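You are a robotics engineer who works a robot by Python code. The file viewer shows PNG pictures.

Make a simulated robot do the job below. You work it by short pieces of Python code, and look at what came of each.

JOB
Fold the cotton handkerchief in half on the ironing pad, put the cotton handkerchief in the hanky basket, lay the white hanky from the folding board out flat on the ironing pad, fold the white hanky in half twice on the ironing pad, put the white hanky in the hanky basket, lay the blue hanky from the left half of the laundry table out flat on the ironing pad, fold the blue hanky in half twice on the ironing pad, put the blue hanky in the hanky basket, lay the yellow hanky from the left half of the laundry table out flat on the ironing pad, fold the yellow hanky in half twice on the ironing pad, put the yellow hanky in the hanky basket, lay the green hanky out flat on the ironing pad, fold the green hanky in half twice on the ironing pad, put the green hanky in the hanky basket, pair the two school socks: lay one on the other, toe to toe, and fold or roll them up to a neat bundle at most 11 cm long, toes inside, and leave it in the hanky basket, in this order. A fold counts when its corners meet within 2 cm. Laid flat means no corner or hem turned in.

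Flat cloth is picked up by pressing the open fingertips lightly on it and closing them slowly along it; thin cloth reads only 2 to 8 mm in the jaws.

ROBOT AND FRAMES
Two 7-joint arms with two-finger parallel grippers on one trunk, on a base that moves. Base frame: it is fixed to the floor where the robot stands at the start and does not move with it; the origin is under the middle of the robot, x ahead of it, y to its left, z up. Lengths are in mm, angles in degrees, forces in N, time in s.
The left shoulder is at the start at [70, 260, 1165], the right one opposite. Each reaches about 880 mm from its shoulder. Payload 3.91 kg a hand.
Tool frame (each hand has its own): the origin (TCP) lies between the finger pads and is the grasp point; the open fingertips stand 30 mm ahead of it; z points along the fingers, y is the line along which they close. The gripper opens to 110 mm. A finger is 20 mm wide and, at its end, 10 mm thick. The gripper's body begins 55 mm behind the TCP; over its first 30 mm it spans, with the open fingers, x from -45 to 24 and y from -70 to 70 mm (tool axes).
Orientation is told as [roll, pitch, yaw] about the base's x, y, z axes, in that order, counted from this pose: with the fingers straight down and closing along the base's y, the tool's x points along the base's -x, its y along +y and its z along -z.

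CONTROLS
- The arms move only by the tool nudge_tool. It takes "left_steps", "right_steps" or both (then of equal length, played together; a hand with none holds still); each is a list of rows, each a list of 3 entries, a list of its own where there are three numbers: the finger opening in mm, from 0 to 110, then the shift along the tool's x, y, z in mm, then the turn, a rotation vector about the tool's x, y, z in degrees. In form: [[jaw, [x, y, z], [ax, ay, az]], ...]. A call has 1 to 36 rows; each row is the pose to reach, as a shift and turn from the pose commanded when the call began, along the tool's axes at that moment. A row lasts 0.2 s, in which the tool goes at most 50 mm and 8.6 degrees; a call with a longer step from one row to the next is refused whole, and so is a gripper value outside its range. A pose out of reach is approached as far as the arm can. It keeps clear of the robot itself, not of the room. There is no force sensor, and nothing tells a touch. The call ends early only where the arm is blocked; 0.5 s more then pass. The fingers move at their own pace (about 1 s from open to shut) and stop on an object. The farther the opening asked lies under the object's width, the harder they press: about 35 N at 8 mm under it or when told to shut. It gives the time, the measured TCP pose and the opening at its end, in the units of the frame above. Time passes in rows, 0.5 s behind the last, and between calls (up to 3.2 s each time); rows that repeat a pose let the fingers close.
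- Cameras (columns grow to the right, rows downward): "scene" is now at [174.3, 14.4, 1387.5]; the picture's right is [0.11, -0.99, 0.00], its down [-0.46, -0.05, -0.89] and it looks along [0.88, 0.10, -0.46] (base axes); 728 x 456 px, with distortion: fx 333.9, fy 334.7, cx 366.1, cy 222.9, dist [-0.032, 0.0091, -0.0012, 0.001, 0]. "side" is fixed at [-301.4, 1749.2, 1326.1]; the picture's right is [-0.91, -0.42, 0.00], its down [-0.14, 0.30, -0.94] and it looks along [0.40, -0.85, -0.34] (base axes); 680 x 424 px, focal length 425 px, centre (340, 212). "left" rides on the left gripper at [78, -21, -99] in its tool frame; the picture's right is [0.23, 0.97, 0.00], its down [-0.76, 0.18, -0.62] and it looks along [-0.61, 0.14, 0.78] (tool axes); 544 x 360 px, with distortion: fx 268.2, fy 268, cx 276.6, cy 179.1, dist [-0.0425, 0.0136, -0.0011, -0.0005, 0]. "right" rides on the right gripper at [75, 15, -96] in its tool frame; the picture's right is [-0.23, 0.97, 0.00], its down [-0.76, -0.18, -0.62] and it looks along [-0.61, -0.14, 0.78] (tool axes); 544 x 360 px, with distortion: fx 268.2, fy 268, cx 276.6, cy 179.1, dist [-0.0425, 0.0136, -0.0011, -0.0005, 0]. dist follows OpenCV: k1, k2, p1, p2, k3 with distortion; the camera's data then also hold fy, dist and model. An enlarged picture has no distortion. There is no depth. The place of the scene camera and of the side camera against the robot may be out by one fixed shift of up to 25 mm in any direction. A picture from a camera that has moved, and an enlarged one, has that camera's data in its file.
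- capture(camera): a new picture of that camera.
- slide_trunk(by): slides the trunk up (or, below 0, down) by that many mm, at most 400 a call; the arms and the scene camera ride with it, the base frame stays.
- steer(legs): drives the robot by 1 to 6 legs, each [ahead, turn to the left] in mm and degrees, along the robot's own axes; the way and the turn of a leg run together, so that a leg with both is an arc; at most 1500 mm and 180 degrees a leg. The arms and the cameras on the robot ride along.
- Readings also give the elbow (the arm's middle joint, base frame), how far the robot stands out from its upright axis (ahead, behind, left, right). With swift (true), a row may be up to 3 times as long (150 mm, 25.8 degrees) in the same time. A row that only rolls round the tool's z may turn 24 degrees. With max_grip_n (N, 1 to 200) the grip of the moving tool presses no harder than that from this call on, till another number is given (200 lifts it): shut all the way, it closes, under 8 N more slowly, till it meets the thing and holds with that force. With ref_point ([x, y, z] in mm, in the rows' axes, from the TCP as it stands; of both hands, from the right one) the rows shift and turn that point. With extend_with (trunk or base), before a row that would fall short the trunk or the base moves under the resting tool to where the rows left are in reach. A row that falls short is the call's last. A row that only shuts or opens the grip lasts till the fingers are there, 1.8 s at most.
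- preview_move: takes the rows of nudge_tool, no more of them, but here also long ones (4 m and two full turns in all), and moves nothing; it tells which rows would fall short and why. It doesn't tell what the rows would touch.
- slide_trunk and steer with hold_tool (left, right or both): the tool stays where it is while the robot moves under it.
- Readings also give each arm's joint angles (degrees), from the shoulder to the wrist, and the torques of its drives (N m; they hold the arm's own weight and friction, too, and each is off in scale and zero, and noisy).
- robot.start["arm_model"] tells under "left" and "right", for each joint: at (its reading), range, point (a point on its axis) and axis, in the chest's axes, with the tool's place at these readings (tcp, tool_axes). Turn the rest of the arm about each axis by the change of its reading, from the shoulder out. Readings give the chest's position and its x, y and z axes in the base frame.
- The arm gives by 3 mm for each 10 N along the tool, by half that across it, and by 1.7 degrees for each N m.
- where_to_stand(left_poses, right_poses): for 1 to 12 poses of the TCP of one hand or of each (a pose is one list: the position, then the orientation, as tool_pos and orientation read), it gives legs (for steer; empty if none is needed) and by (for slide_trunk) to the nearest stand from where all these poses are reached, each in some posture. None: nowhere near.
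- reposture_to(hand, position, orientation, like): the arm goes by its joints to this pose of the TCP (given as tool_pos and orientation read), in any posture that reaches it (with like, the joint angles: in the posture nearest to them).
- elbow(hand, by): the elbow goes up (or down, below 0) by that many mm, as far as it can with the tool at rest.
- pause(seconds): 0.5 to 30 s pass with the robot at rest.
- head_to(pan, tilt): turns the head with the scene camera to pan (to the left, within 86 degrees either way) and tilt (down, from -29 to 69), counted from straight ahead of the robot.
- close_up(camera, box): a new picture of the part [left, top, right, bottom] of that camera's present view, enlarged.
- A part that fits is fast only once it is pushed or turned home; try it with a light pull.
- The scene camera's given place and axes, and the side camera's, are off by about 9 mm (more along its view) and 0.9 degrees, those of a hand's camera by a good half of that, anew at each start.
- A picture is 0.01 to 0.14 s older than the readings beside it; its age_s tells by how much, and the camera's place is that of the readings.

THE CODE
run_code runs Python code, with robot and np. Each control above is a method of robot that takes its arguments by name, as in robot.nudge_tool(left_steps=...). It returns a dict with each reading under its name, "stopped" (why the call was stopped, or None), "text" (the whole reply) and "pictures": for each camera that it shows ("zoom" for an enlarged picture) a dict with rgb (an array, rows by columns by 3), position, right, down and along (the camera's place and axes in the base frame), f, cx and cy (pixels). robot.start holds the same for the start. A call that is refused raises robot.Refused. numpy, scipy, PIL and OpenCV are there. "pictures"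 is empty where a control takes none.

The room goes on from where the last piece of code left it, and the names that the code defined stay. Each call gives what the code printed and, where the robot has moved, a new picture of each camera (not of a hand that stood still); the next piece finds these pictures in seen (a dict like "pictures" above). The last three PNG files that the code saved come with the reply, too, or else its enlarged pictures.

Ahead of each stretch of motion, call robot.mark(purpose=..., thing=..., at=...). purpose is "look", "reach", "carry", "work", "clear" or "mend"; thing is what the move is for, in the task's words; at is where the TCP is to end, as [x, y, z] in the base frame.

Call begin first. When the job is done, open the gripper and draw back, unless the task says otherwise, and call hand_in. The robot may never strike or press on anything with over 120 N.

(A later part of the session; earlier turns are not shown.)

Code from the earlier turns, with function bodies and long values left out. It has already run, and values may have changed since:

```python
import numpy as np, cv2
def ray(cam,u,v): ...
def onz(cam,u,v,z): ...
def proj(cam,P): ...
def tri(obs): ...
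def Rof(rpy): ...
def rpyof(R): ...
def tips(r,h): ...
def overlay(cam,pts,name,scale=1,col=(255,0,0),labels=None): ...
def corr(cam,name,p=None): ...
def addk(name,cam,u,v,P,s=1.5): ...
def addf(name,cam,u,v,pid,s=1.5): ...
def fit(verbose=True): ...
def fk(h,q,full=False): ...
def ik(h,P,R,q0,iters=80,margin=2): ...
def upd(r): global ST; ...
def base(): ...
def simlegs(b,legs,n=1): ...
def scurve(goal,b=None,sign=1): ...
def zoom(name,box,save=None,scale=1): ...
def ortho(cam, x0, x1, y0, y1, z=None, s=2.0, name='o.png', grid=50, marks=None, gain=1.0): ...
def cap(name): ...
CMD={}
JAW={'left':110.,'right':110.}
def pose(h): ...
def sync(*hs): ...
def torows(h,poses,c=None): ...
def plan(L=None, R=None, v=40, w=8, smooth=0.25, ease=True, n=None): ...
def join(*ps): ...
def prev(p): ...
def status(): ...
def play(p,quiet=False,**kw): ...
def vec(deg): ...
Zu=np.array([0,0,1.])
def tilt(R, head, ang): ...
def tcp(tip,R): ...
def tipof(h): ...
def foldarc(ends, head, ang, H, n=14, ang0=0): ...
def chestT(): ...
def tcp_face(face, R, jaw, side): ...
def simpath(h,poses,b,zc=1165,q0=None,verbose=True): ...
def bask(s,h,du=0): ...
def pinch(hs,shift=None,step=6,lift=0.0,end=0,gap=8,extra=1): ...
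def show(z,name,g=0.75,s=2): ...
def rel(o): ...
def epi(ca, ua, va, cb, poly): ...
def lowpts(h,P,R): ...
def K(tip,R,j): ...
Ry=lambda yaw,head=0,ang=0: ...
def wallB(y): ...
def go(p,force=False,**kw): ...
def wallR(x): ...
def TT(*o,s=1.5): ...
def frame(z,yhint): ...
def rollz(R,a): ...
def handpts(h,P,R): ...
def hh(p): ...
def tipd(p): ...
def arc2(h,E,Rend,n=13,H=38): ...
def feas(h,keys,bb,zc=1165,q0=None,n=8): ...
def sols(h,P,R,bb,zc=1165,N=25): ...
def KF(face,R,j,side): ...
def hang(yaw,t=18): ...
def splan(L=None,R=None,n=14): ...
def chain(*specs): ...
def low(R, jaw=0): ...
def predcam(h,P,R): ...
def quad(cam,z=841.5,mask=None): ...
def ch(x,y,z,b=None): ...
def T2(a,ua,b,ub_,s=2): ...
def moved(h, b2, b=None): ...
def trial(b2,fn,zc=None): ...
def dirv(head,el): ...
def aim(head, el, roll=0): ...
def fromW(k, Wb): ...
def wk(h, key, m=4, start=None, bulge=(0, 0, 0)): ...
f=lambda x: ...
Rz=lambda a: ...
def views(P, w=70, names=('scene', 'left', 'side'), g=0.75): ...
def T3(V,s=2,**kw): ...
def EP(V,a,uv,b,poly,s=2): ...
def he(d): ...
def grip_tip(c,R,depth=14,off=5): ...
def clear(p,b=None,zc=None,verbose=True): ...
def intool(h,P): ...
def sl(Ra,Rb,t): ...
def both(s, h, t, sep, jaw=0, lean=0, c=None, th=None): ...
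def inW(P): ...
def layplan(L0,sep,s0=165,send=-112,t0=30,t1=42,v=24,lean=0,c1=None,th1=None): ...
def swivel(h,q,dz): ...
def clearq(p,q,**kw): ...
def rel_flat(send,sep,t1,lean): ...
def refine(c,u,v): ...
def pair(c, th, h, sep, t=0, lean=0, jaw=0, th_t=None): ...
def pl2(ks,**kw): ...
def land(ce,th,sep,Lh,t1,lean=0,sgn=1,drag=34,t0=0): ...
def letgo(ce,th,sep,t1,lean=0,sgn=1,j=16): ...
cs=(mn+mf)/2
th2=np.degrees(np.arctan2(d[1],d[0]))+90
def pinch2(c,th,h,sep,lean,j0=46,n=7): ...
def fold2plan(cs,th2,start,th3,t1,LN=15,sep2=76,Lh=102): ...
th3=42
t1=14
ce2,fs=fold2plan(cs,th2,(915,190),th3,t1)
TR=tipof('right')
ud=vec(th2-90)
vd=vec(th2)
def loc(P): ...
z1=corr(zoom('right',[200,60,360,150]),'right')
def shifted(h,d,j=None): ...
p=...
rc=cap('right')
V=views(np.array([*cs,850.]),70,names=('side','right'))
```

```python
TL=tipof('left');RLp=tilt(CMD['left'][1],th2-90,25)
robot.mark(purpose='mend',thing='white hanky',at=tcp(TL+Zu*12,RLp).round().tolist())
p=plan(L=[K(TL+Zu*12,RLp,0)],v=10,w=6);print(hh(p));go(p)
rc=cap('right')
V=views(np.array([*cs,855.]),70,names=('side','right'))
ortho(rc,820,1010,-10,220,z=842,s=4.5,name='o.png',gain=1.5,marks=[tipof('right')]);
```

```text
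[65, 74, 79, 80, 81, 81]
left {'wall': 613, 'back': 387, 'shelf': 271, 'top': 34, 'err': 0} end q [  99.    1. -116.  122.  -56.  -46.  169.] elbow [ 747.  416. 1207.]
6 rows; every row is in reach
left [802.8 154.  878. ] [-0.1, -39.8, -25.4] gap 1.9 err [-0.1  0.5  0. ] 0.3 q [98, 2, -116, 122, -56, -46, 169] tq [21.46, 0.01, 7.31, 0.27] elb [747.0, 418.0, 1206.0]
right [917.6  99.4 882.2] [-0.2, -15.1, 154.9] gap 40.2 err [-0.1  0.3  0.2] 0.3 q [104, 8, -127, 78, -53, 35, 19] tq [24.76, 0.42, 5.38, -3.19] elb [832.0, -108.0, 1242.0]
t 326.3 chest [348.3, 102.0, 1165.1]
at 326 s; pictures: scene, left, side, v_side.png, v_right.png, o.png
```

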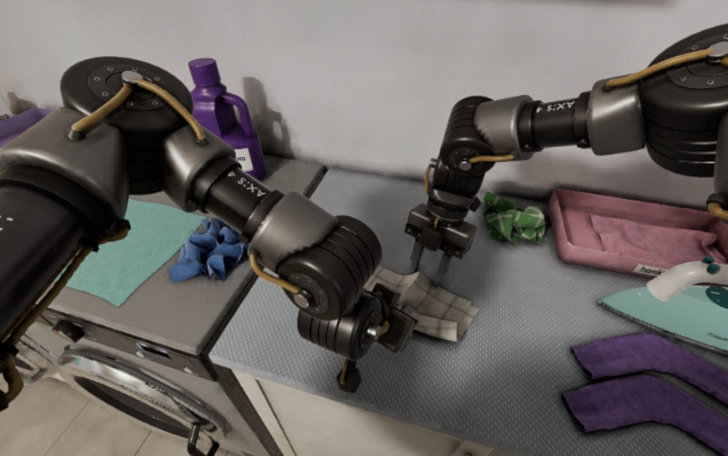

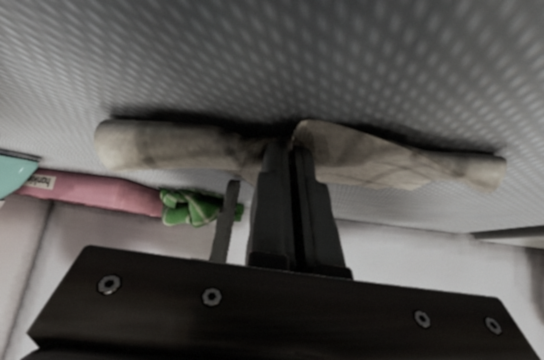

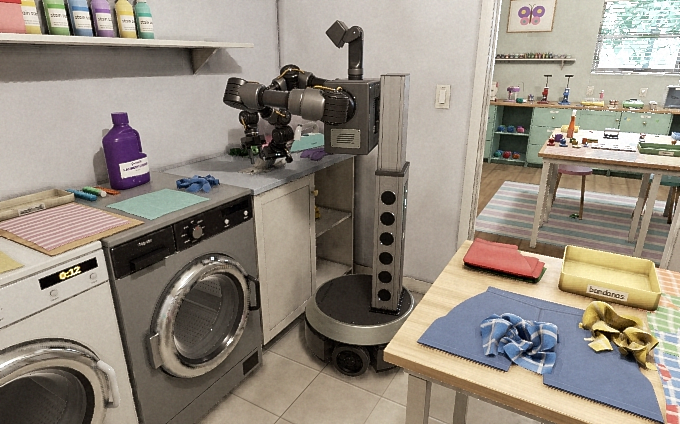

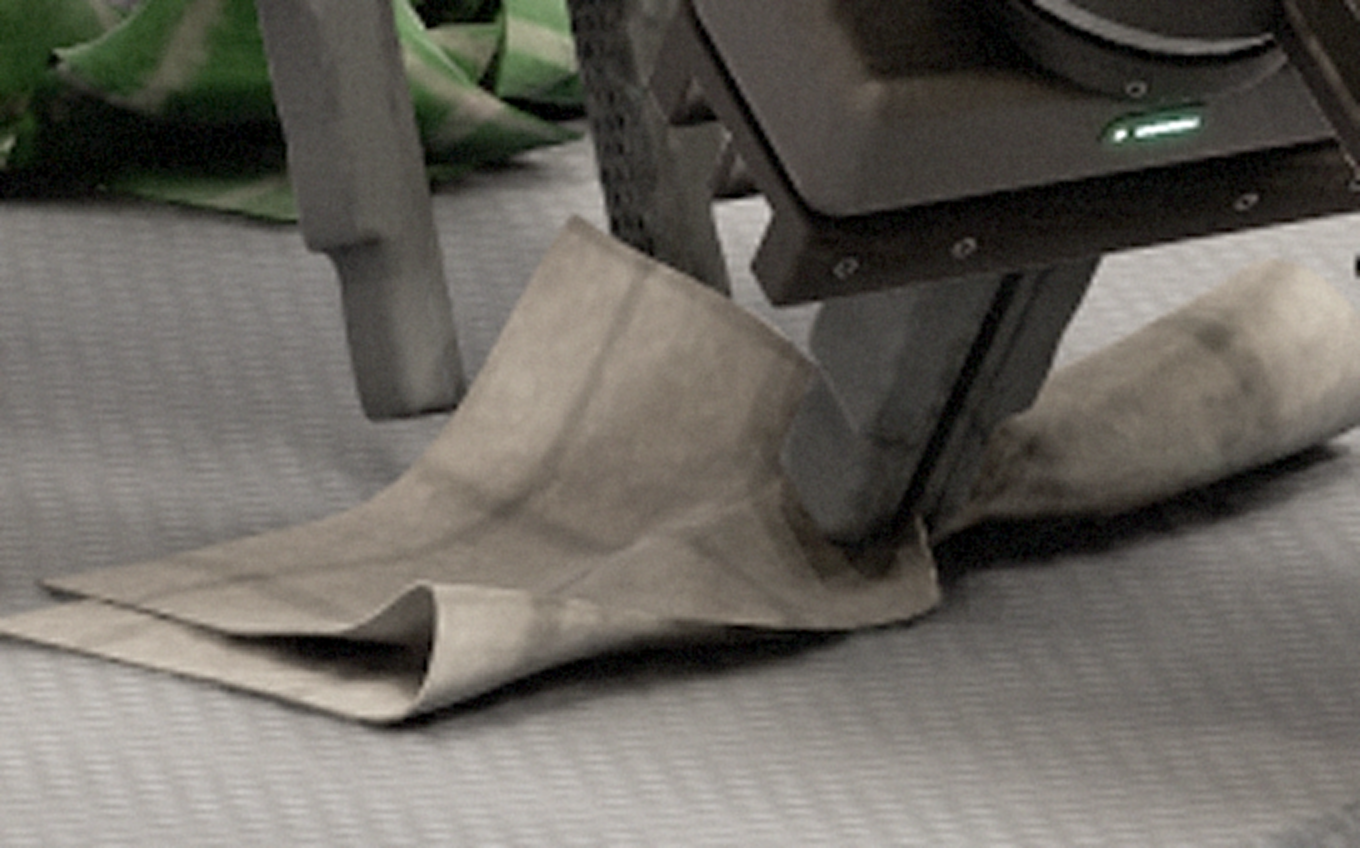

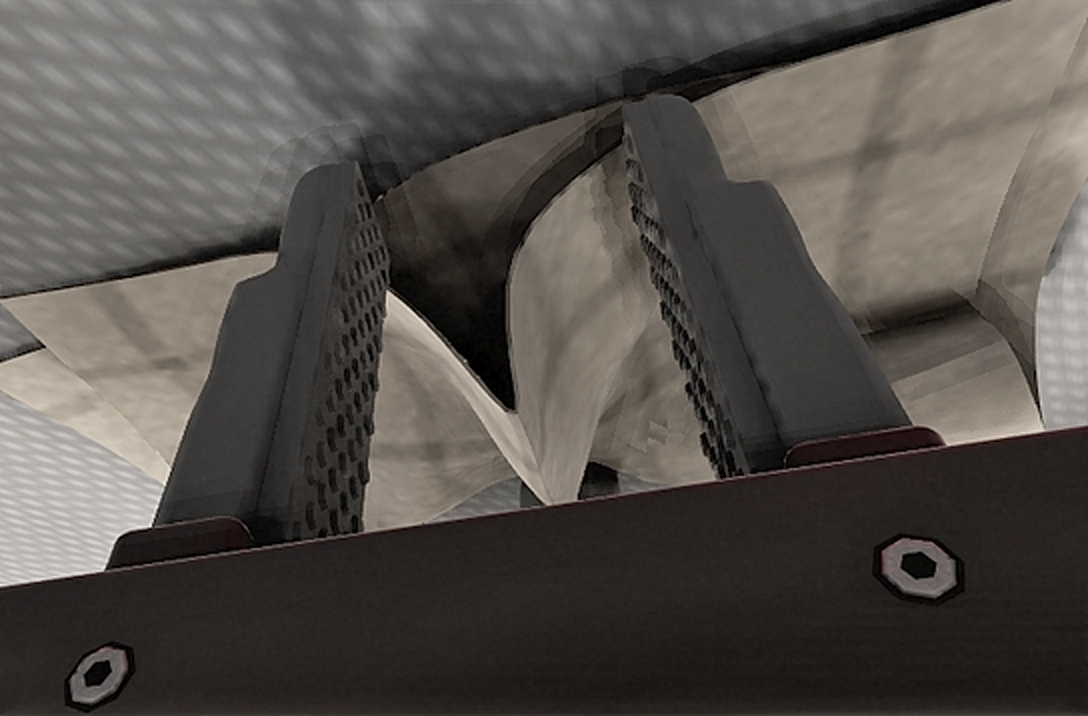

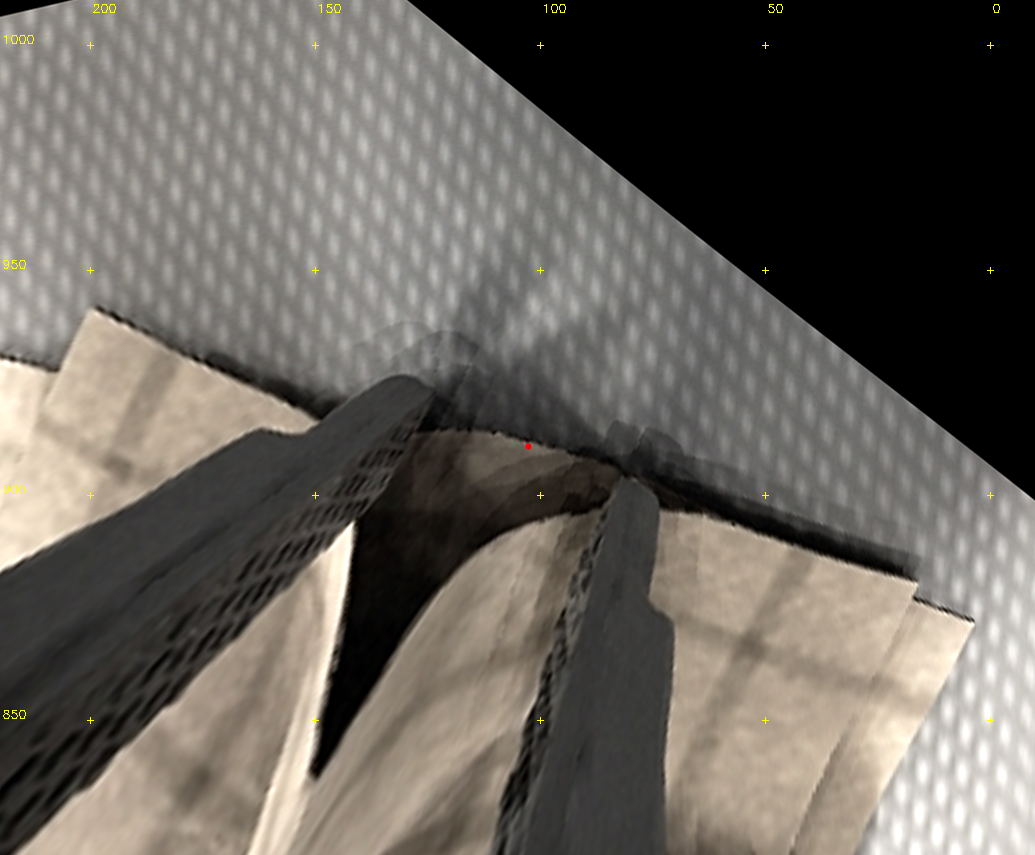

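```python
show(rc,'z1.png',0.6,2)
ortho(rc,850,980,-20,250,z=841.5,s=5,name='o.png',gain=1.6,marks=[tipof('right')],grid=25);
```

```text
at 326 s; pictures: z1.png, o.png
```

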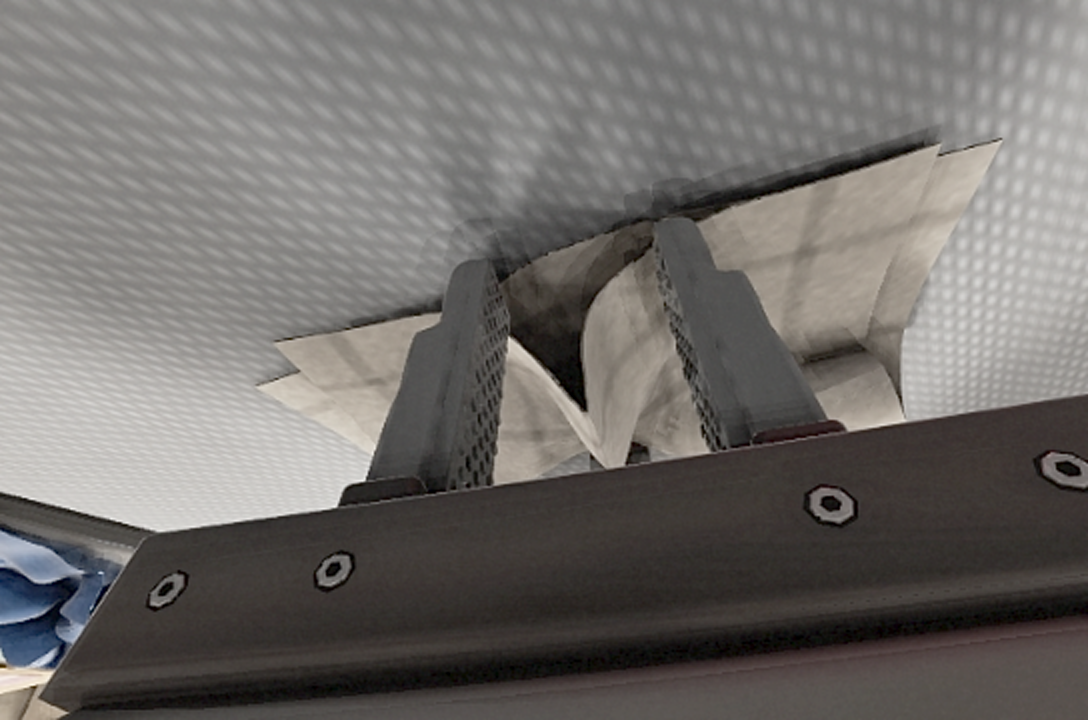

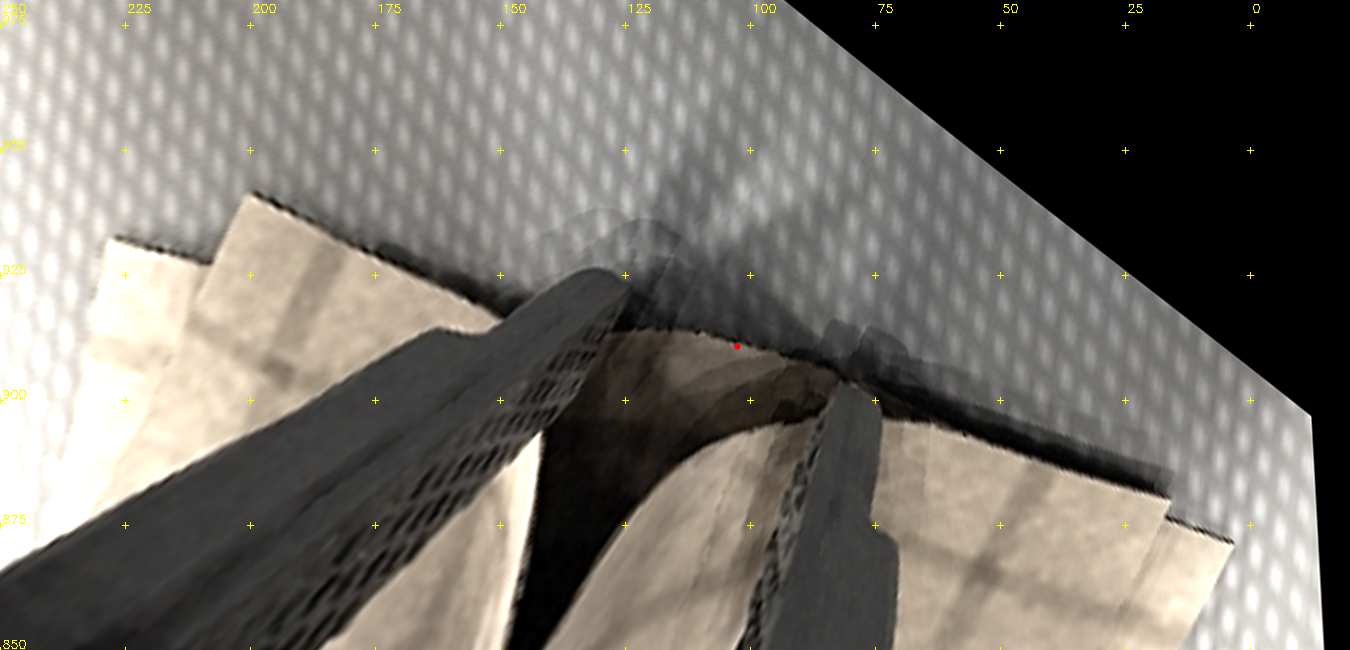

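```python
RRp=Ry(169);g=np.array([909.5,120,840.]);w=vec(-11)
robot.mark(purpose='mend',thing='white hanky',at=tcp(g,RRp).round().tolist())
def pinch1(h,g,R,j0,dirn,n=6,step=1.1):
    return {h:[K(np.array(g)+np.array(dirn)*step*i,R,max(0,j0*(1-i/n))) for i in range(1,n+2)]}
p=chain(lambda:plan(R=[K(g+w*14+Zu*7,RRp,30),K(g+Zu*4.5,RRp,30),K(g-Zu*0.5,RRp,30)],v=9,w=6),lambda:{'right':[K(g-Zu*0.5,RRp,j) for j in (15,0)]})
print(hh(p));go(p)
V=views(np.array([890,125,855.]),60,names=('side','right'))
```

```text
[81, 82, 80, 71, 61, 56, 56, 56, 56]
right {'wall': 341, 'back': 206, 'shelf': 153, 'top': 80, 'err': 0} end q [ 107.    2. -130.   86.  -52.   19.   16.] elbow [ 822.  -70. 1258.]
9 rows; every row is in reach
left [802.6 154.  878.3] [-0.1, -39.8, -25.4] gap 1.9 err [-0.3  0.5  0.3] 0.3 q [98, 2, -116, 122, -56, -45, 169] tq [20.76, 1.69, 7.37, -0.1] elb [747.0, 418.0, 1206.0]
right [908.7 120.5 871.9] [0.2, 0.3, 169.3] gap 2.2 err [-0.8  0.5  2.4] 0.5 q [106, 3, -127, 86, -55, 18, 14] tq [21.3, 0.1, 4.93, -2.95] elb [824.0, -74.0, 1252.0]
t 330.1 chest [347.9, 102.2, 1164.3]
at 330 s; pictures: scene, right, side, v_side.png, v_right.png
```

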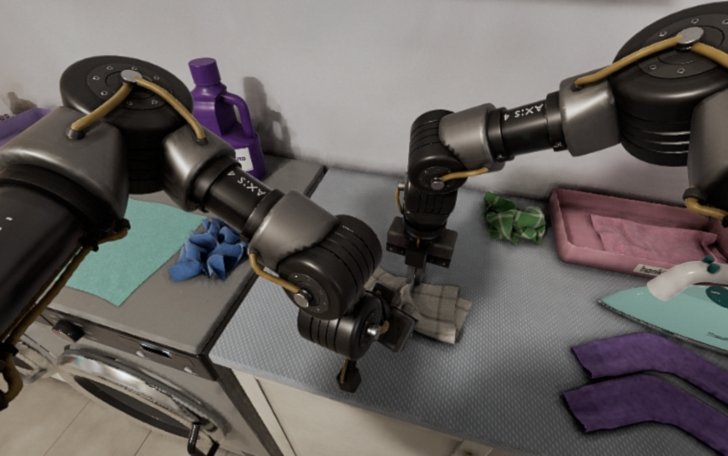

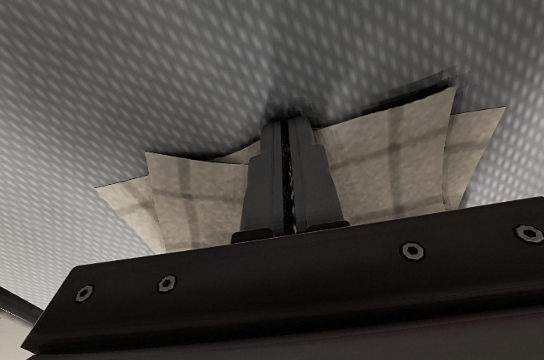

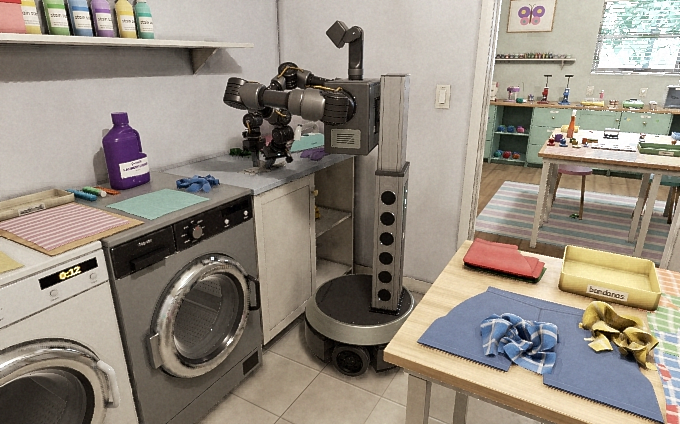

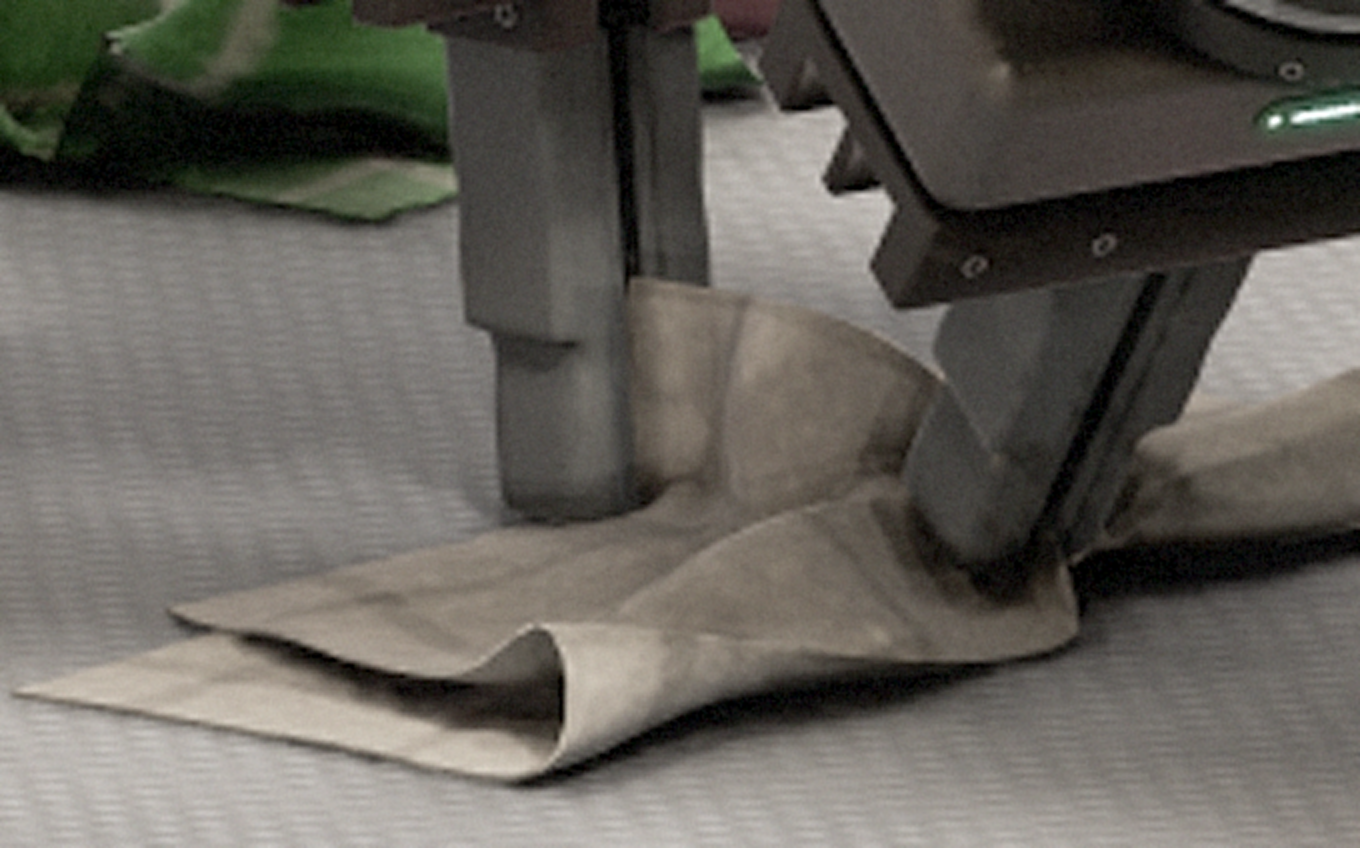

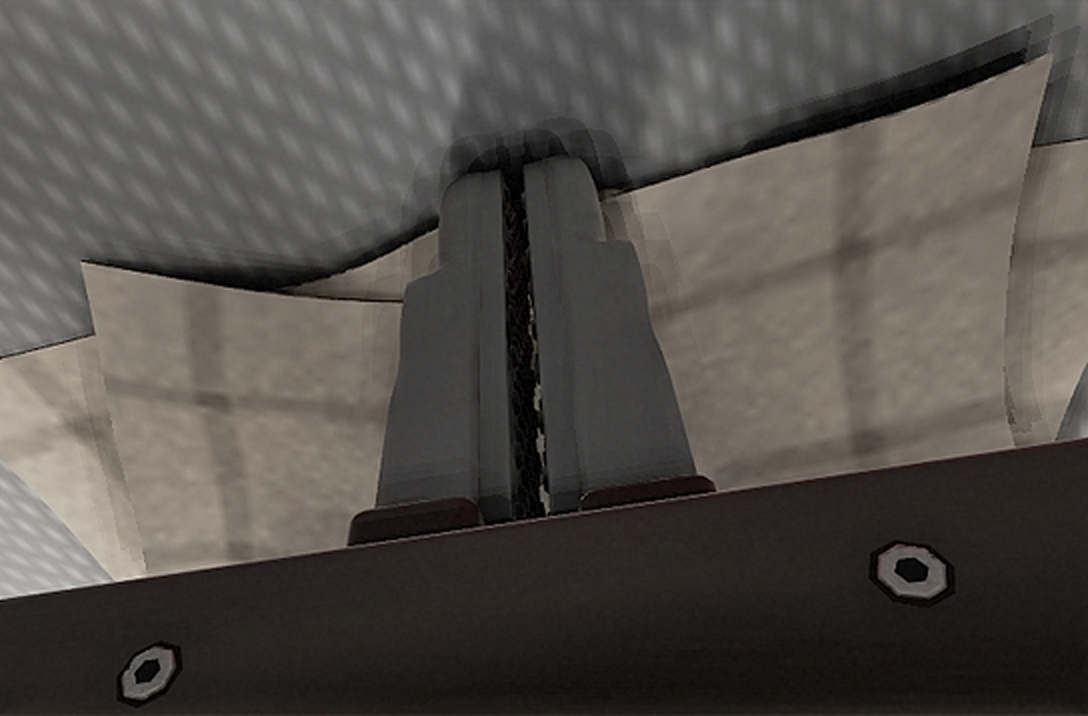

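```python
RLq=tilt(CMD['left'][1],th2-90,-27);TL=tipof('left')
p=chain(lambda:{'right':[K(g+Zu*4.5,RRp,0),K(g+Zu*5.5,RRp,18),K(g+Zu*7,RRp,18)]},lambda:plan(L=[K(TL-Zu*11,RLq,0)],v=10,w=5))
print(hh(p));go(p)
V=views(np.array([890,125,855.]),60,names=('side','right'))
```

```text
[56, 56, 57, 52, 44, 36, 28, 20, 13, 11]
right {'wall': 354, 'back': 229, 'shelf': 154, 'top': 86, 'err': 0} end q [ 107.    3. -127.   86.  -55.   19.   14.] elbow [ 823.  -76. 1255.]
left {'wall': 610, 'back': 380, 'shelf': 269, 'top': 34, 'err': 0} end q [ 101.   -3. -112.  103.  -61.   -6.  160.] elbow [ 746.  387. 1228.]
10 rows; every row is in reach
left [814.  148.7 873.9] [-0.1, -13.1, -25.3] gap 1.9 err [-0.2  0.6  0.7] 0.1 q [102, -3, -112, 104, -61, -6, 160] tq [22.52, 1.73, 8.16, 0.06] elb [746.0, 388.0, 1229.0]
right [909.3 120.4 877.1] [-0.3, 0.1, 169.3] gap 18.1 err [-0.2  0.4  0.1] 0.4 q [107, 3, -126, 87, -55, 18, 14] tq [23.51, 0.8, 5.31, -3.27] elb [824.0, -77.0, 1255.0]
t 332.6 chest [348.4, 102.0, 1163.2]
at 333 s; pictures: scene, right, left, side, v_side.png, v_right.png
```

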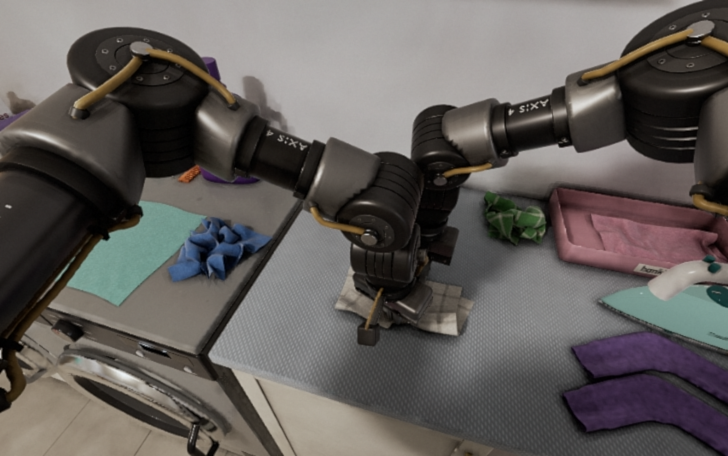

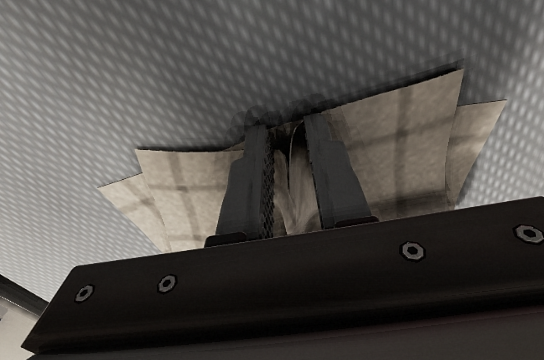

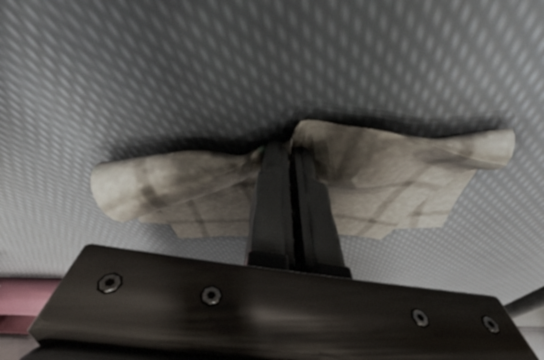

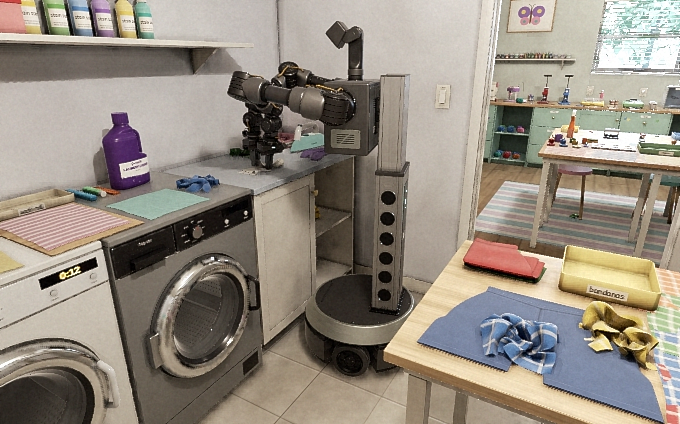

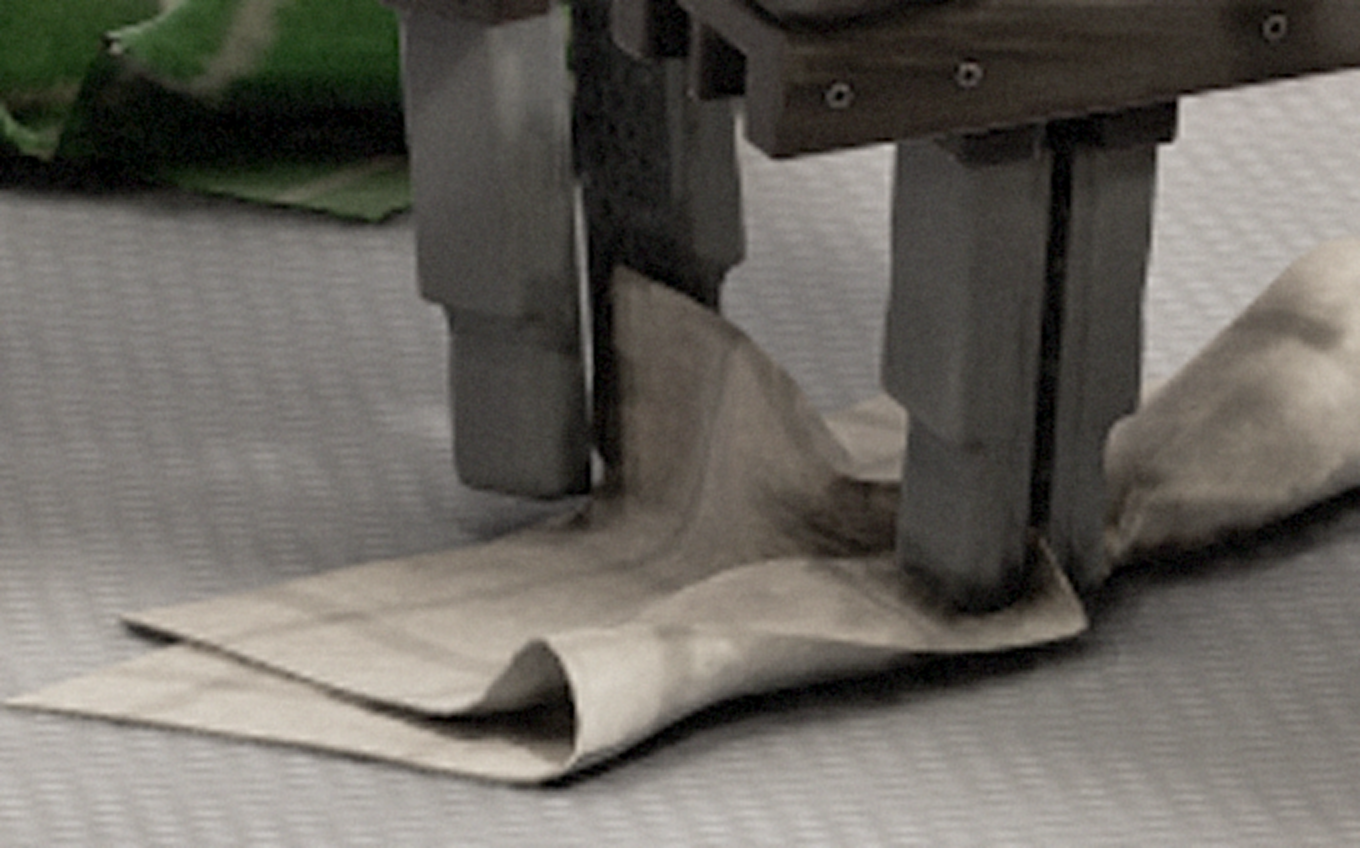

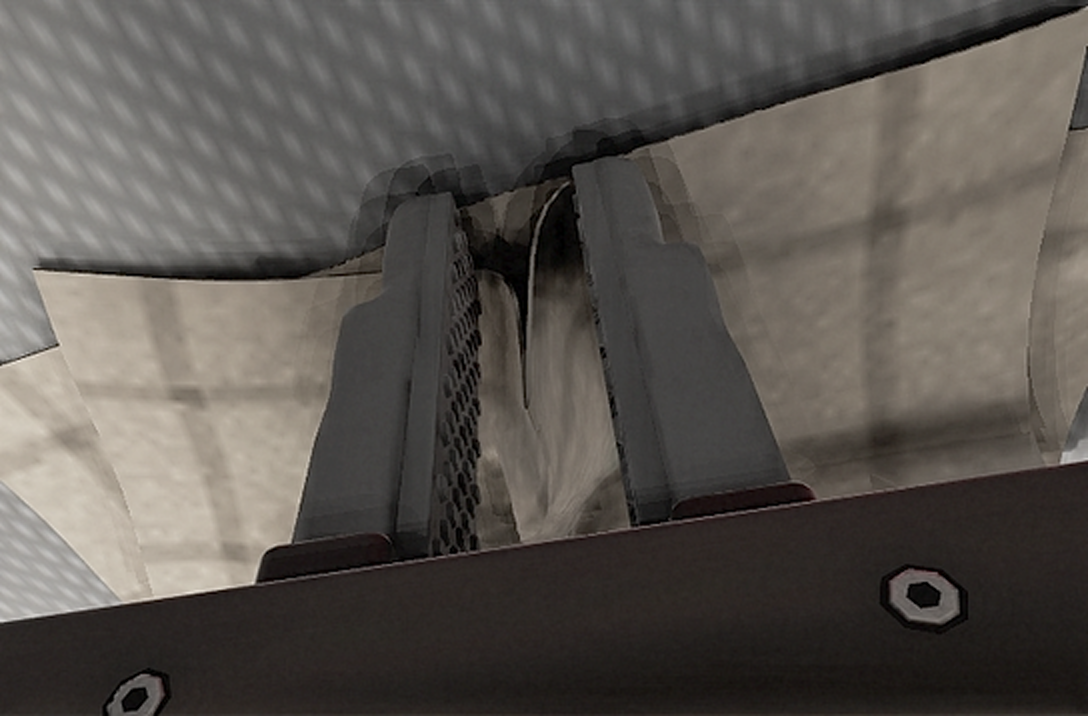

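```python
rc=cap('right')
for nm,uv in dict(lL=(97,186),lR=(508,99),uL=(135,149),uR=(464,68)).items(): print(nm,onz(rc,*uv,842).round(1))
pc=predcam('right',np.array([908.7,120.5,871.9]),Rof([0.2,0.3,169.3]))
for nm,uv in dict(lL=(94,187),lR=(507,106),uL=(145,152),uR=(456,86)).items(): print('pinched',nm,onz(pc,*uv,842).round(1))
z1=corr(zoom('right',[230,90,350,170]),'right');show(z1,'z1.png',0.45,2)
zs=corr(zoom('scene',[320,250,490,356]),'scene');show(zs,'zs.png',0.7,2)
```

```text
lL [923.1 244.3 842. ]
lR [883.3  11.1 842. ]
uL [934.7 202.7 842. ]
uR [908.5  31.9 842. ]
pinched lL [925.3 239.2 842. ]
pinched lR [882.   13.9 842. ]
pinched uL [932.4 194.  842. ]
pinched uR [903.   37.6 842. ]
at 333 s; pictures: z1.png, zs.png
```

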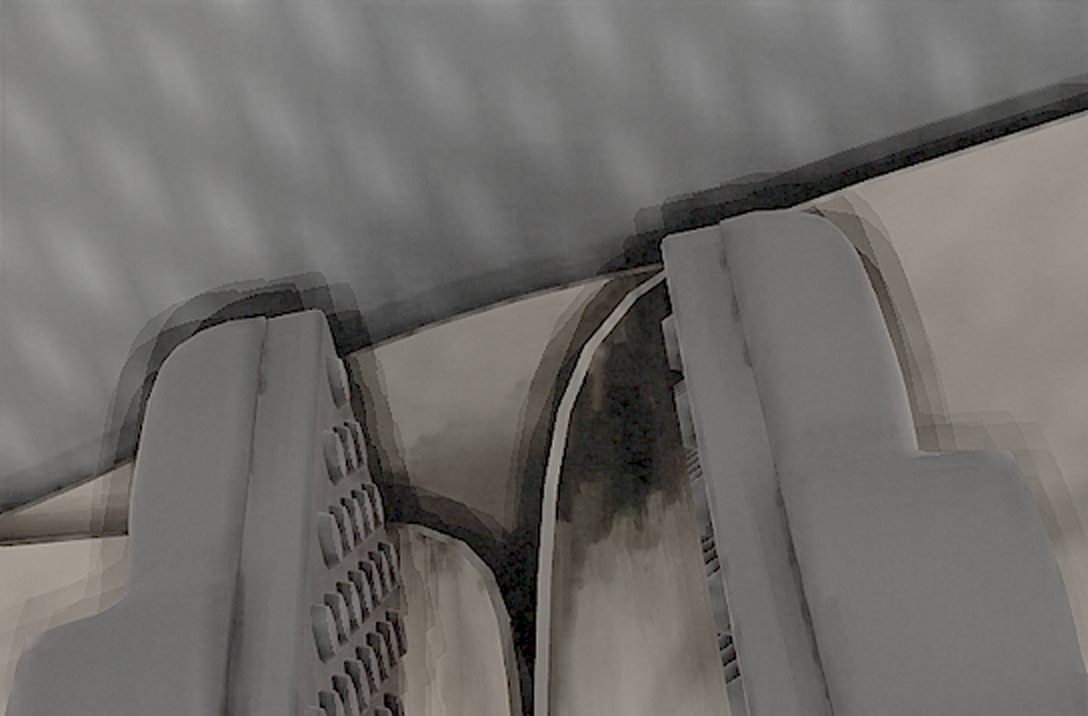

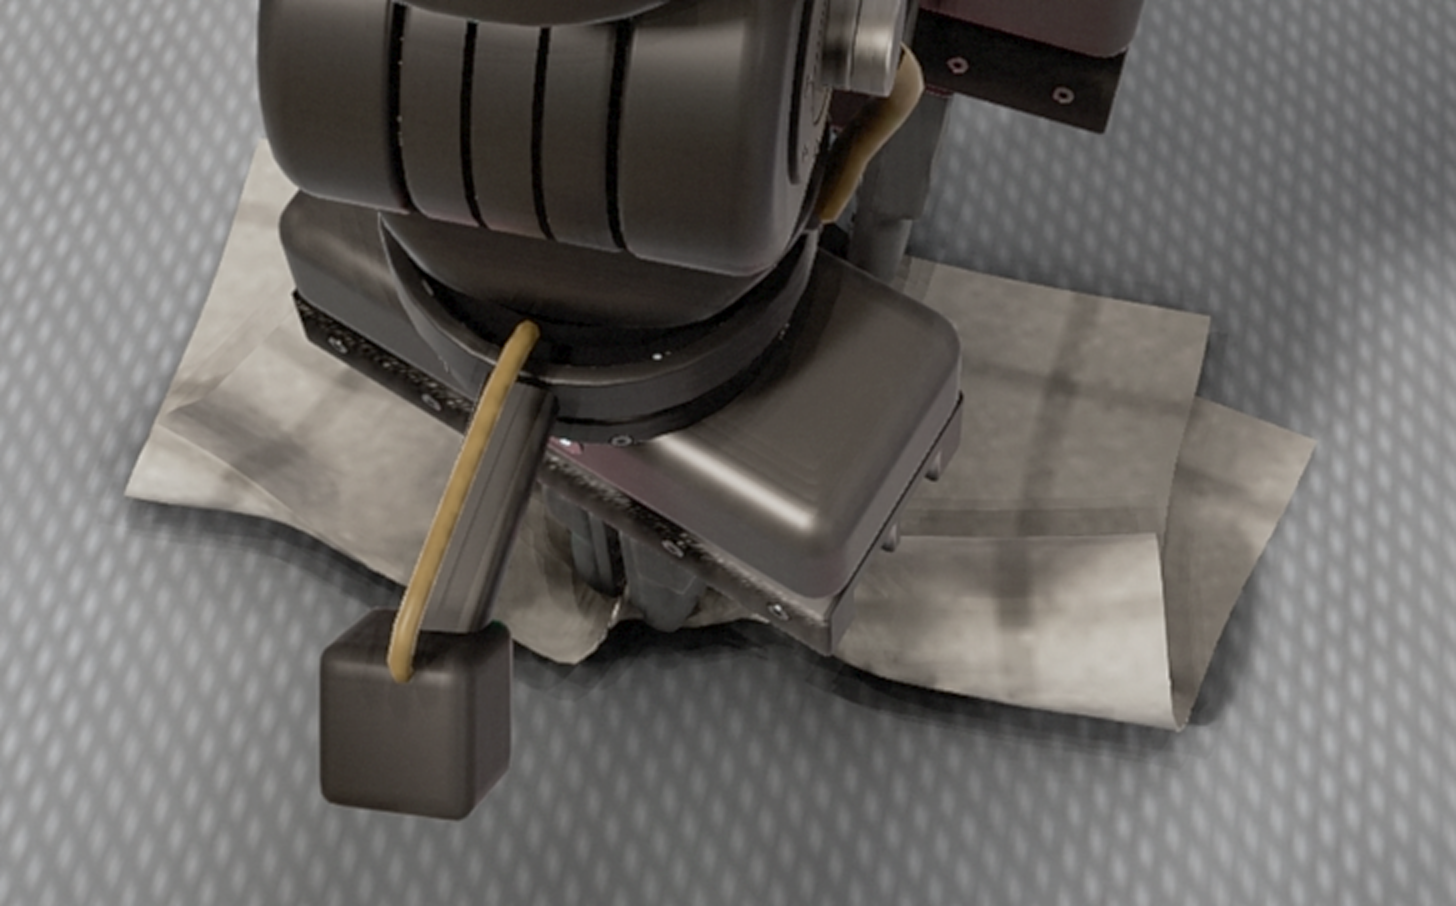

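```python
V=views(np.array([810,45,855.]),55,names=('scene','side','left'))
```

```text
at 333 s; pictures: v_scene.png, v_side.png, v_left.png
```

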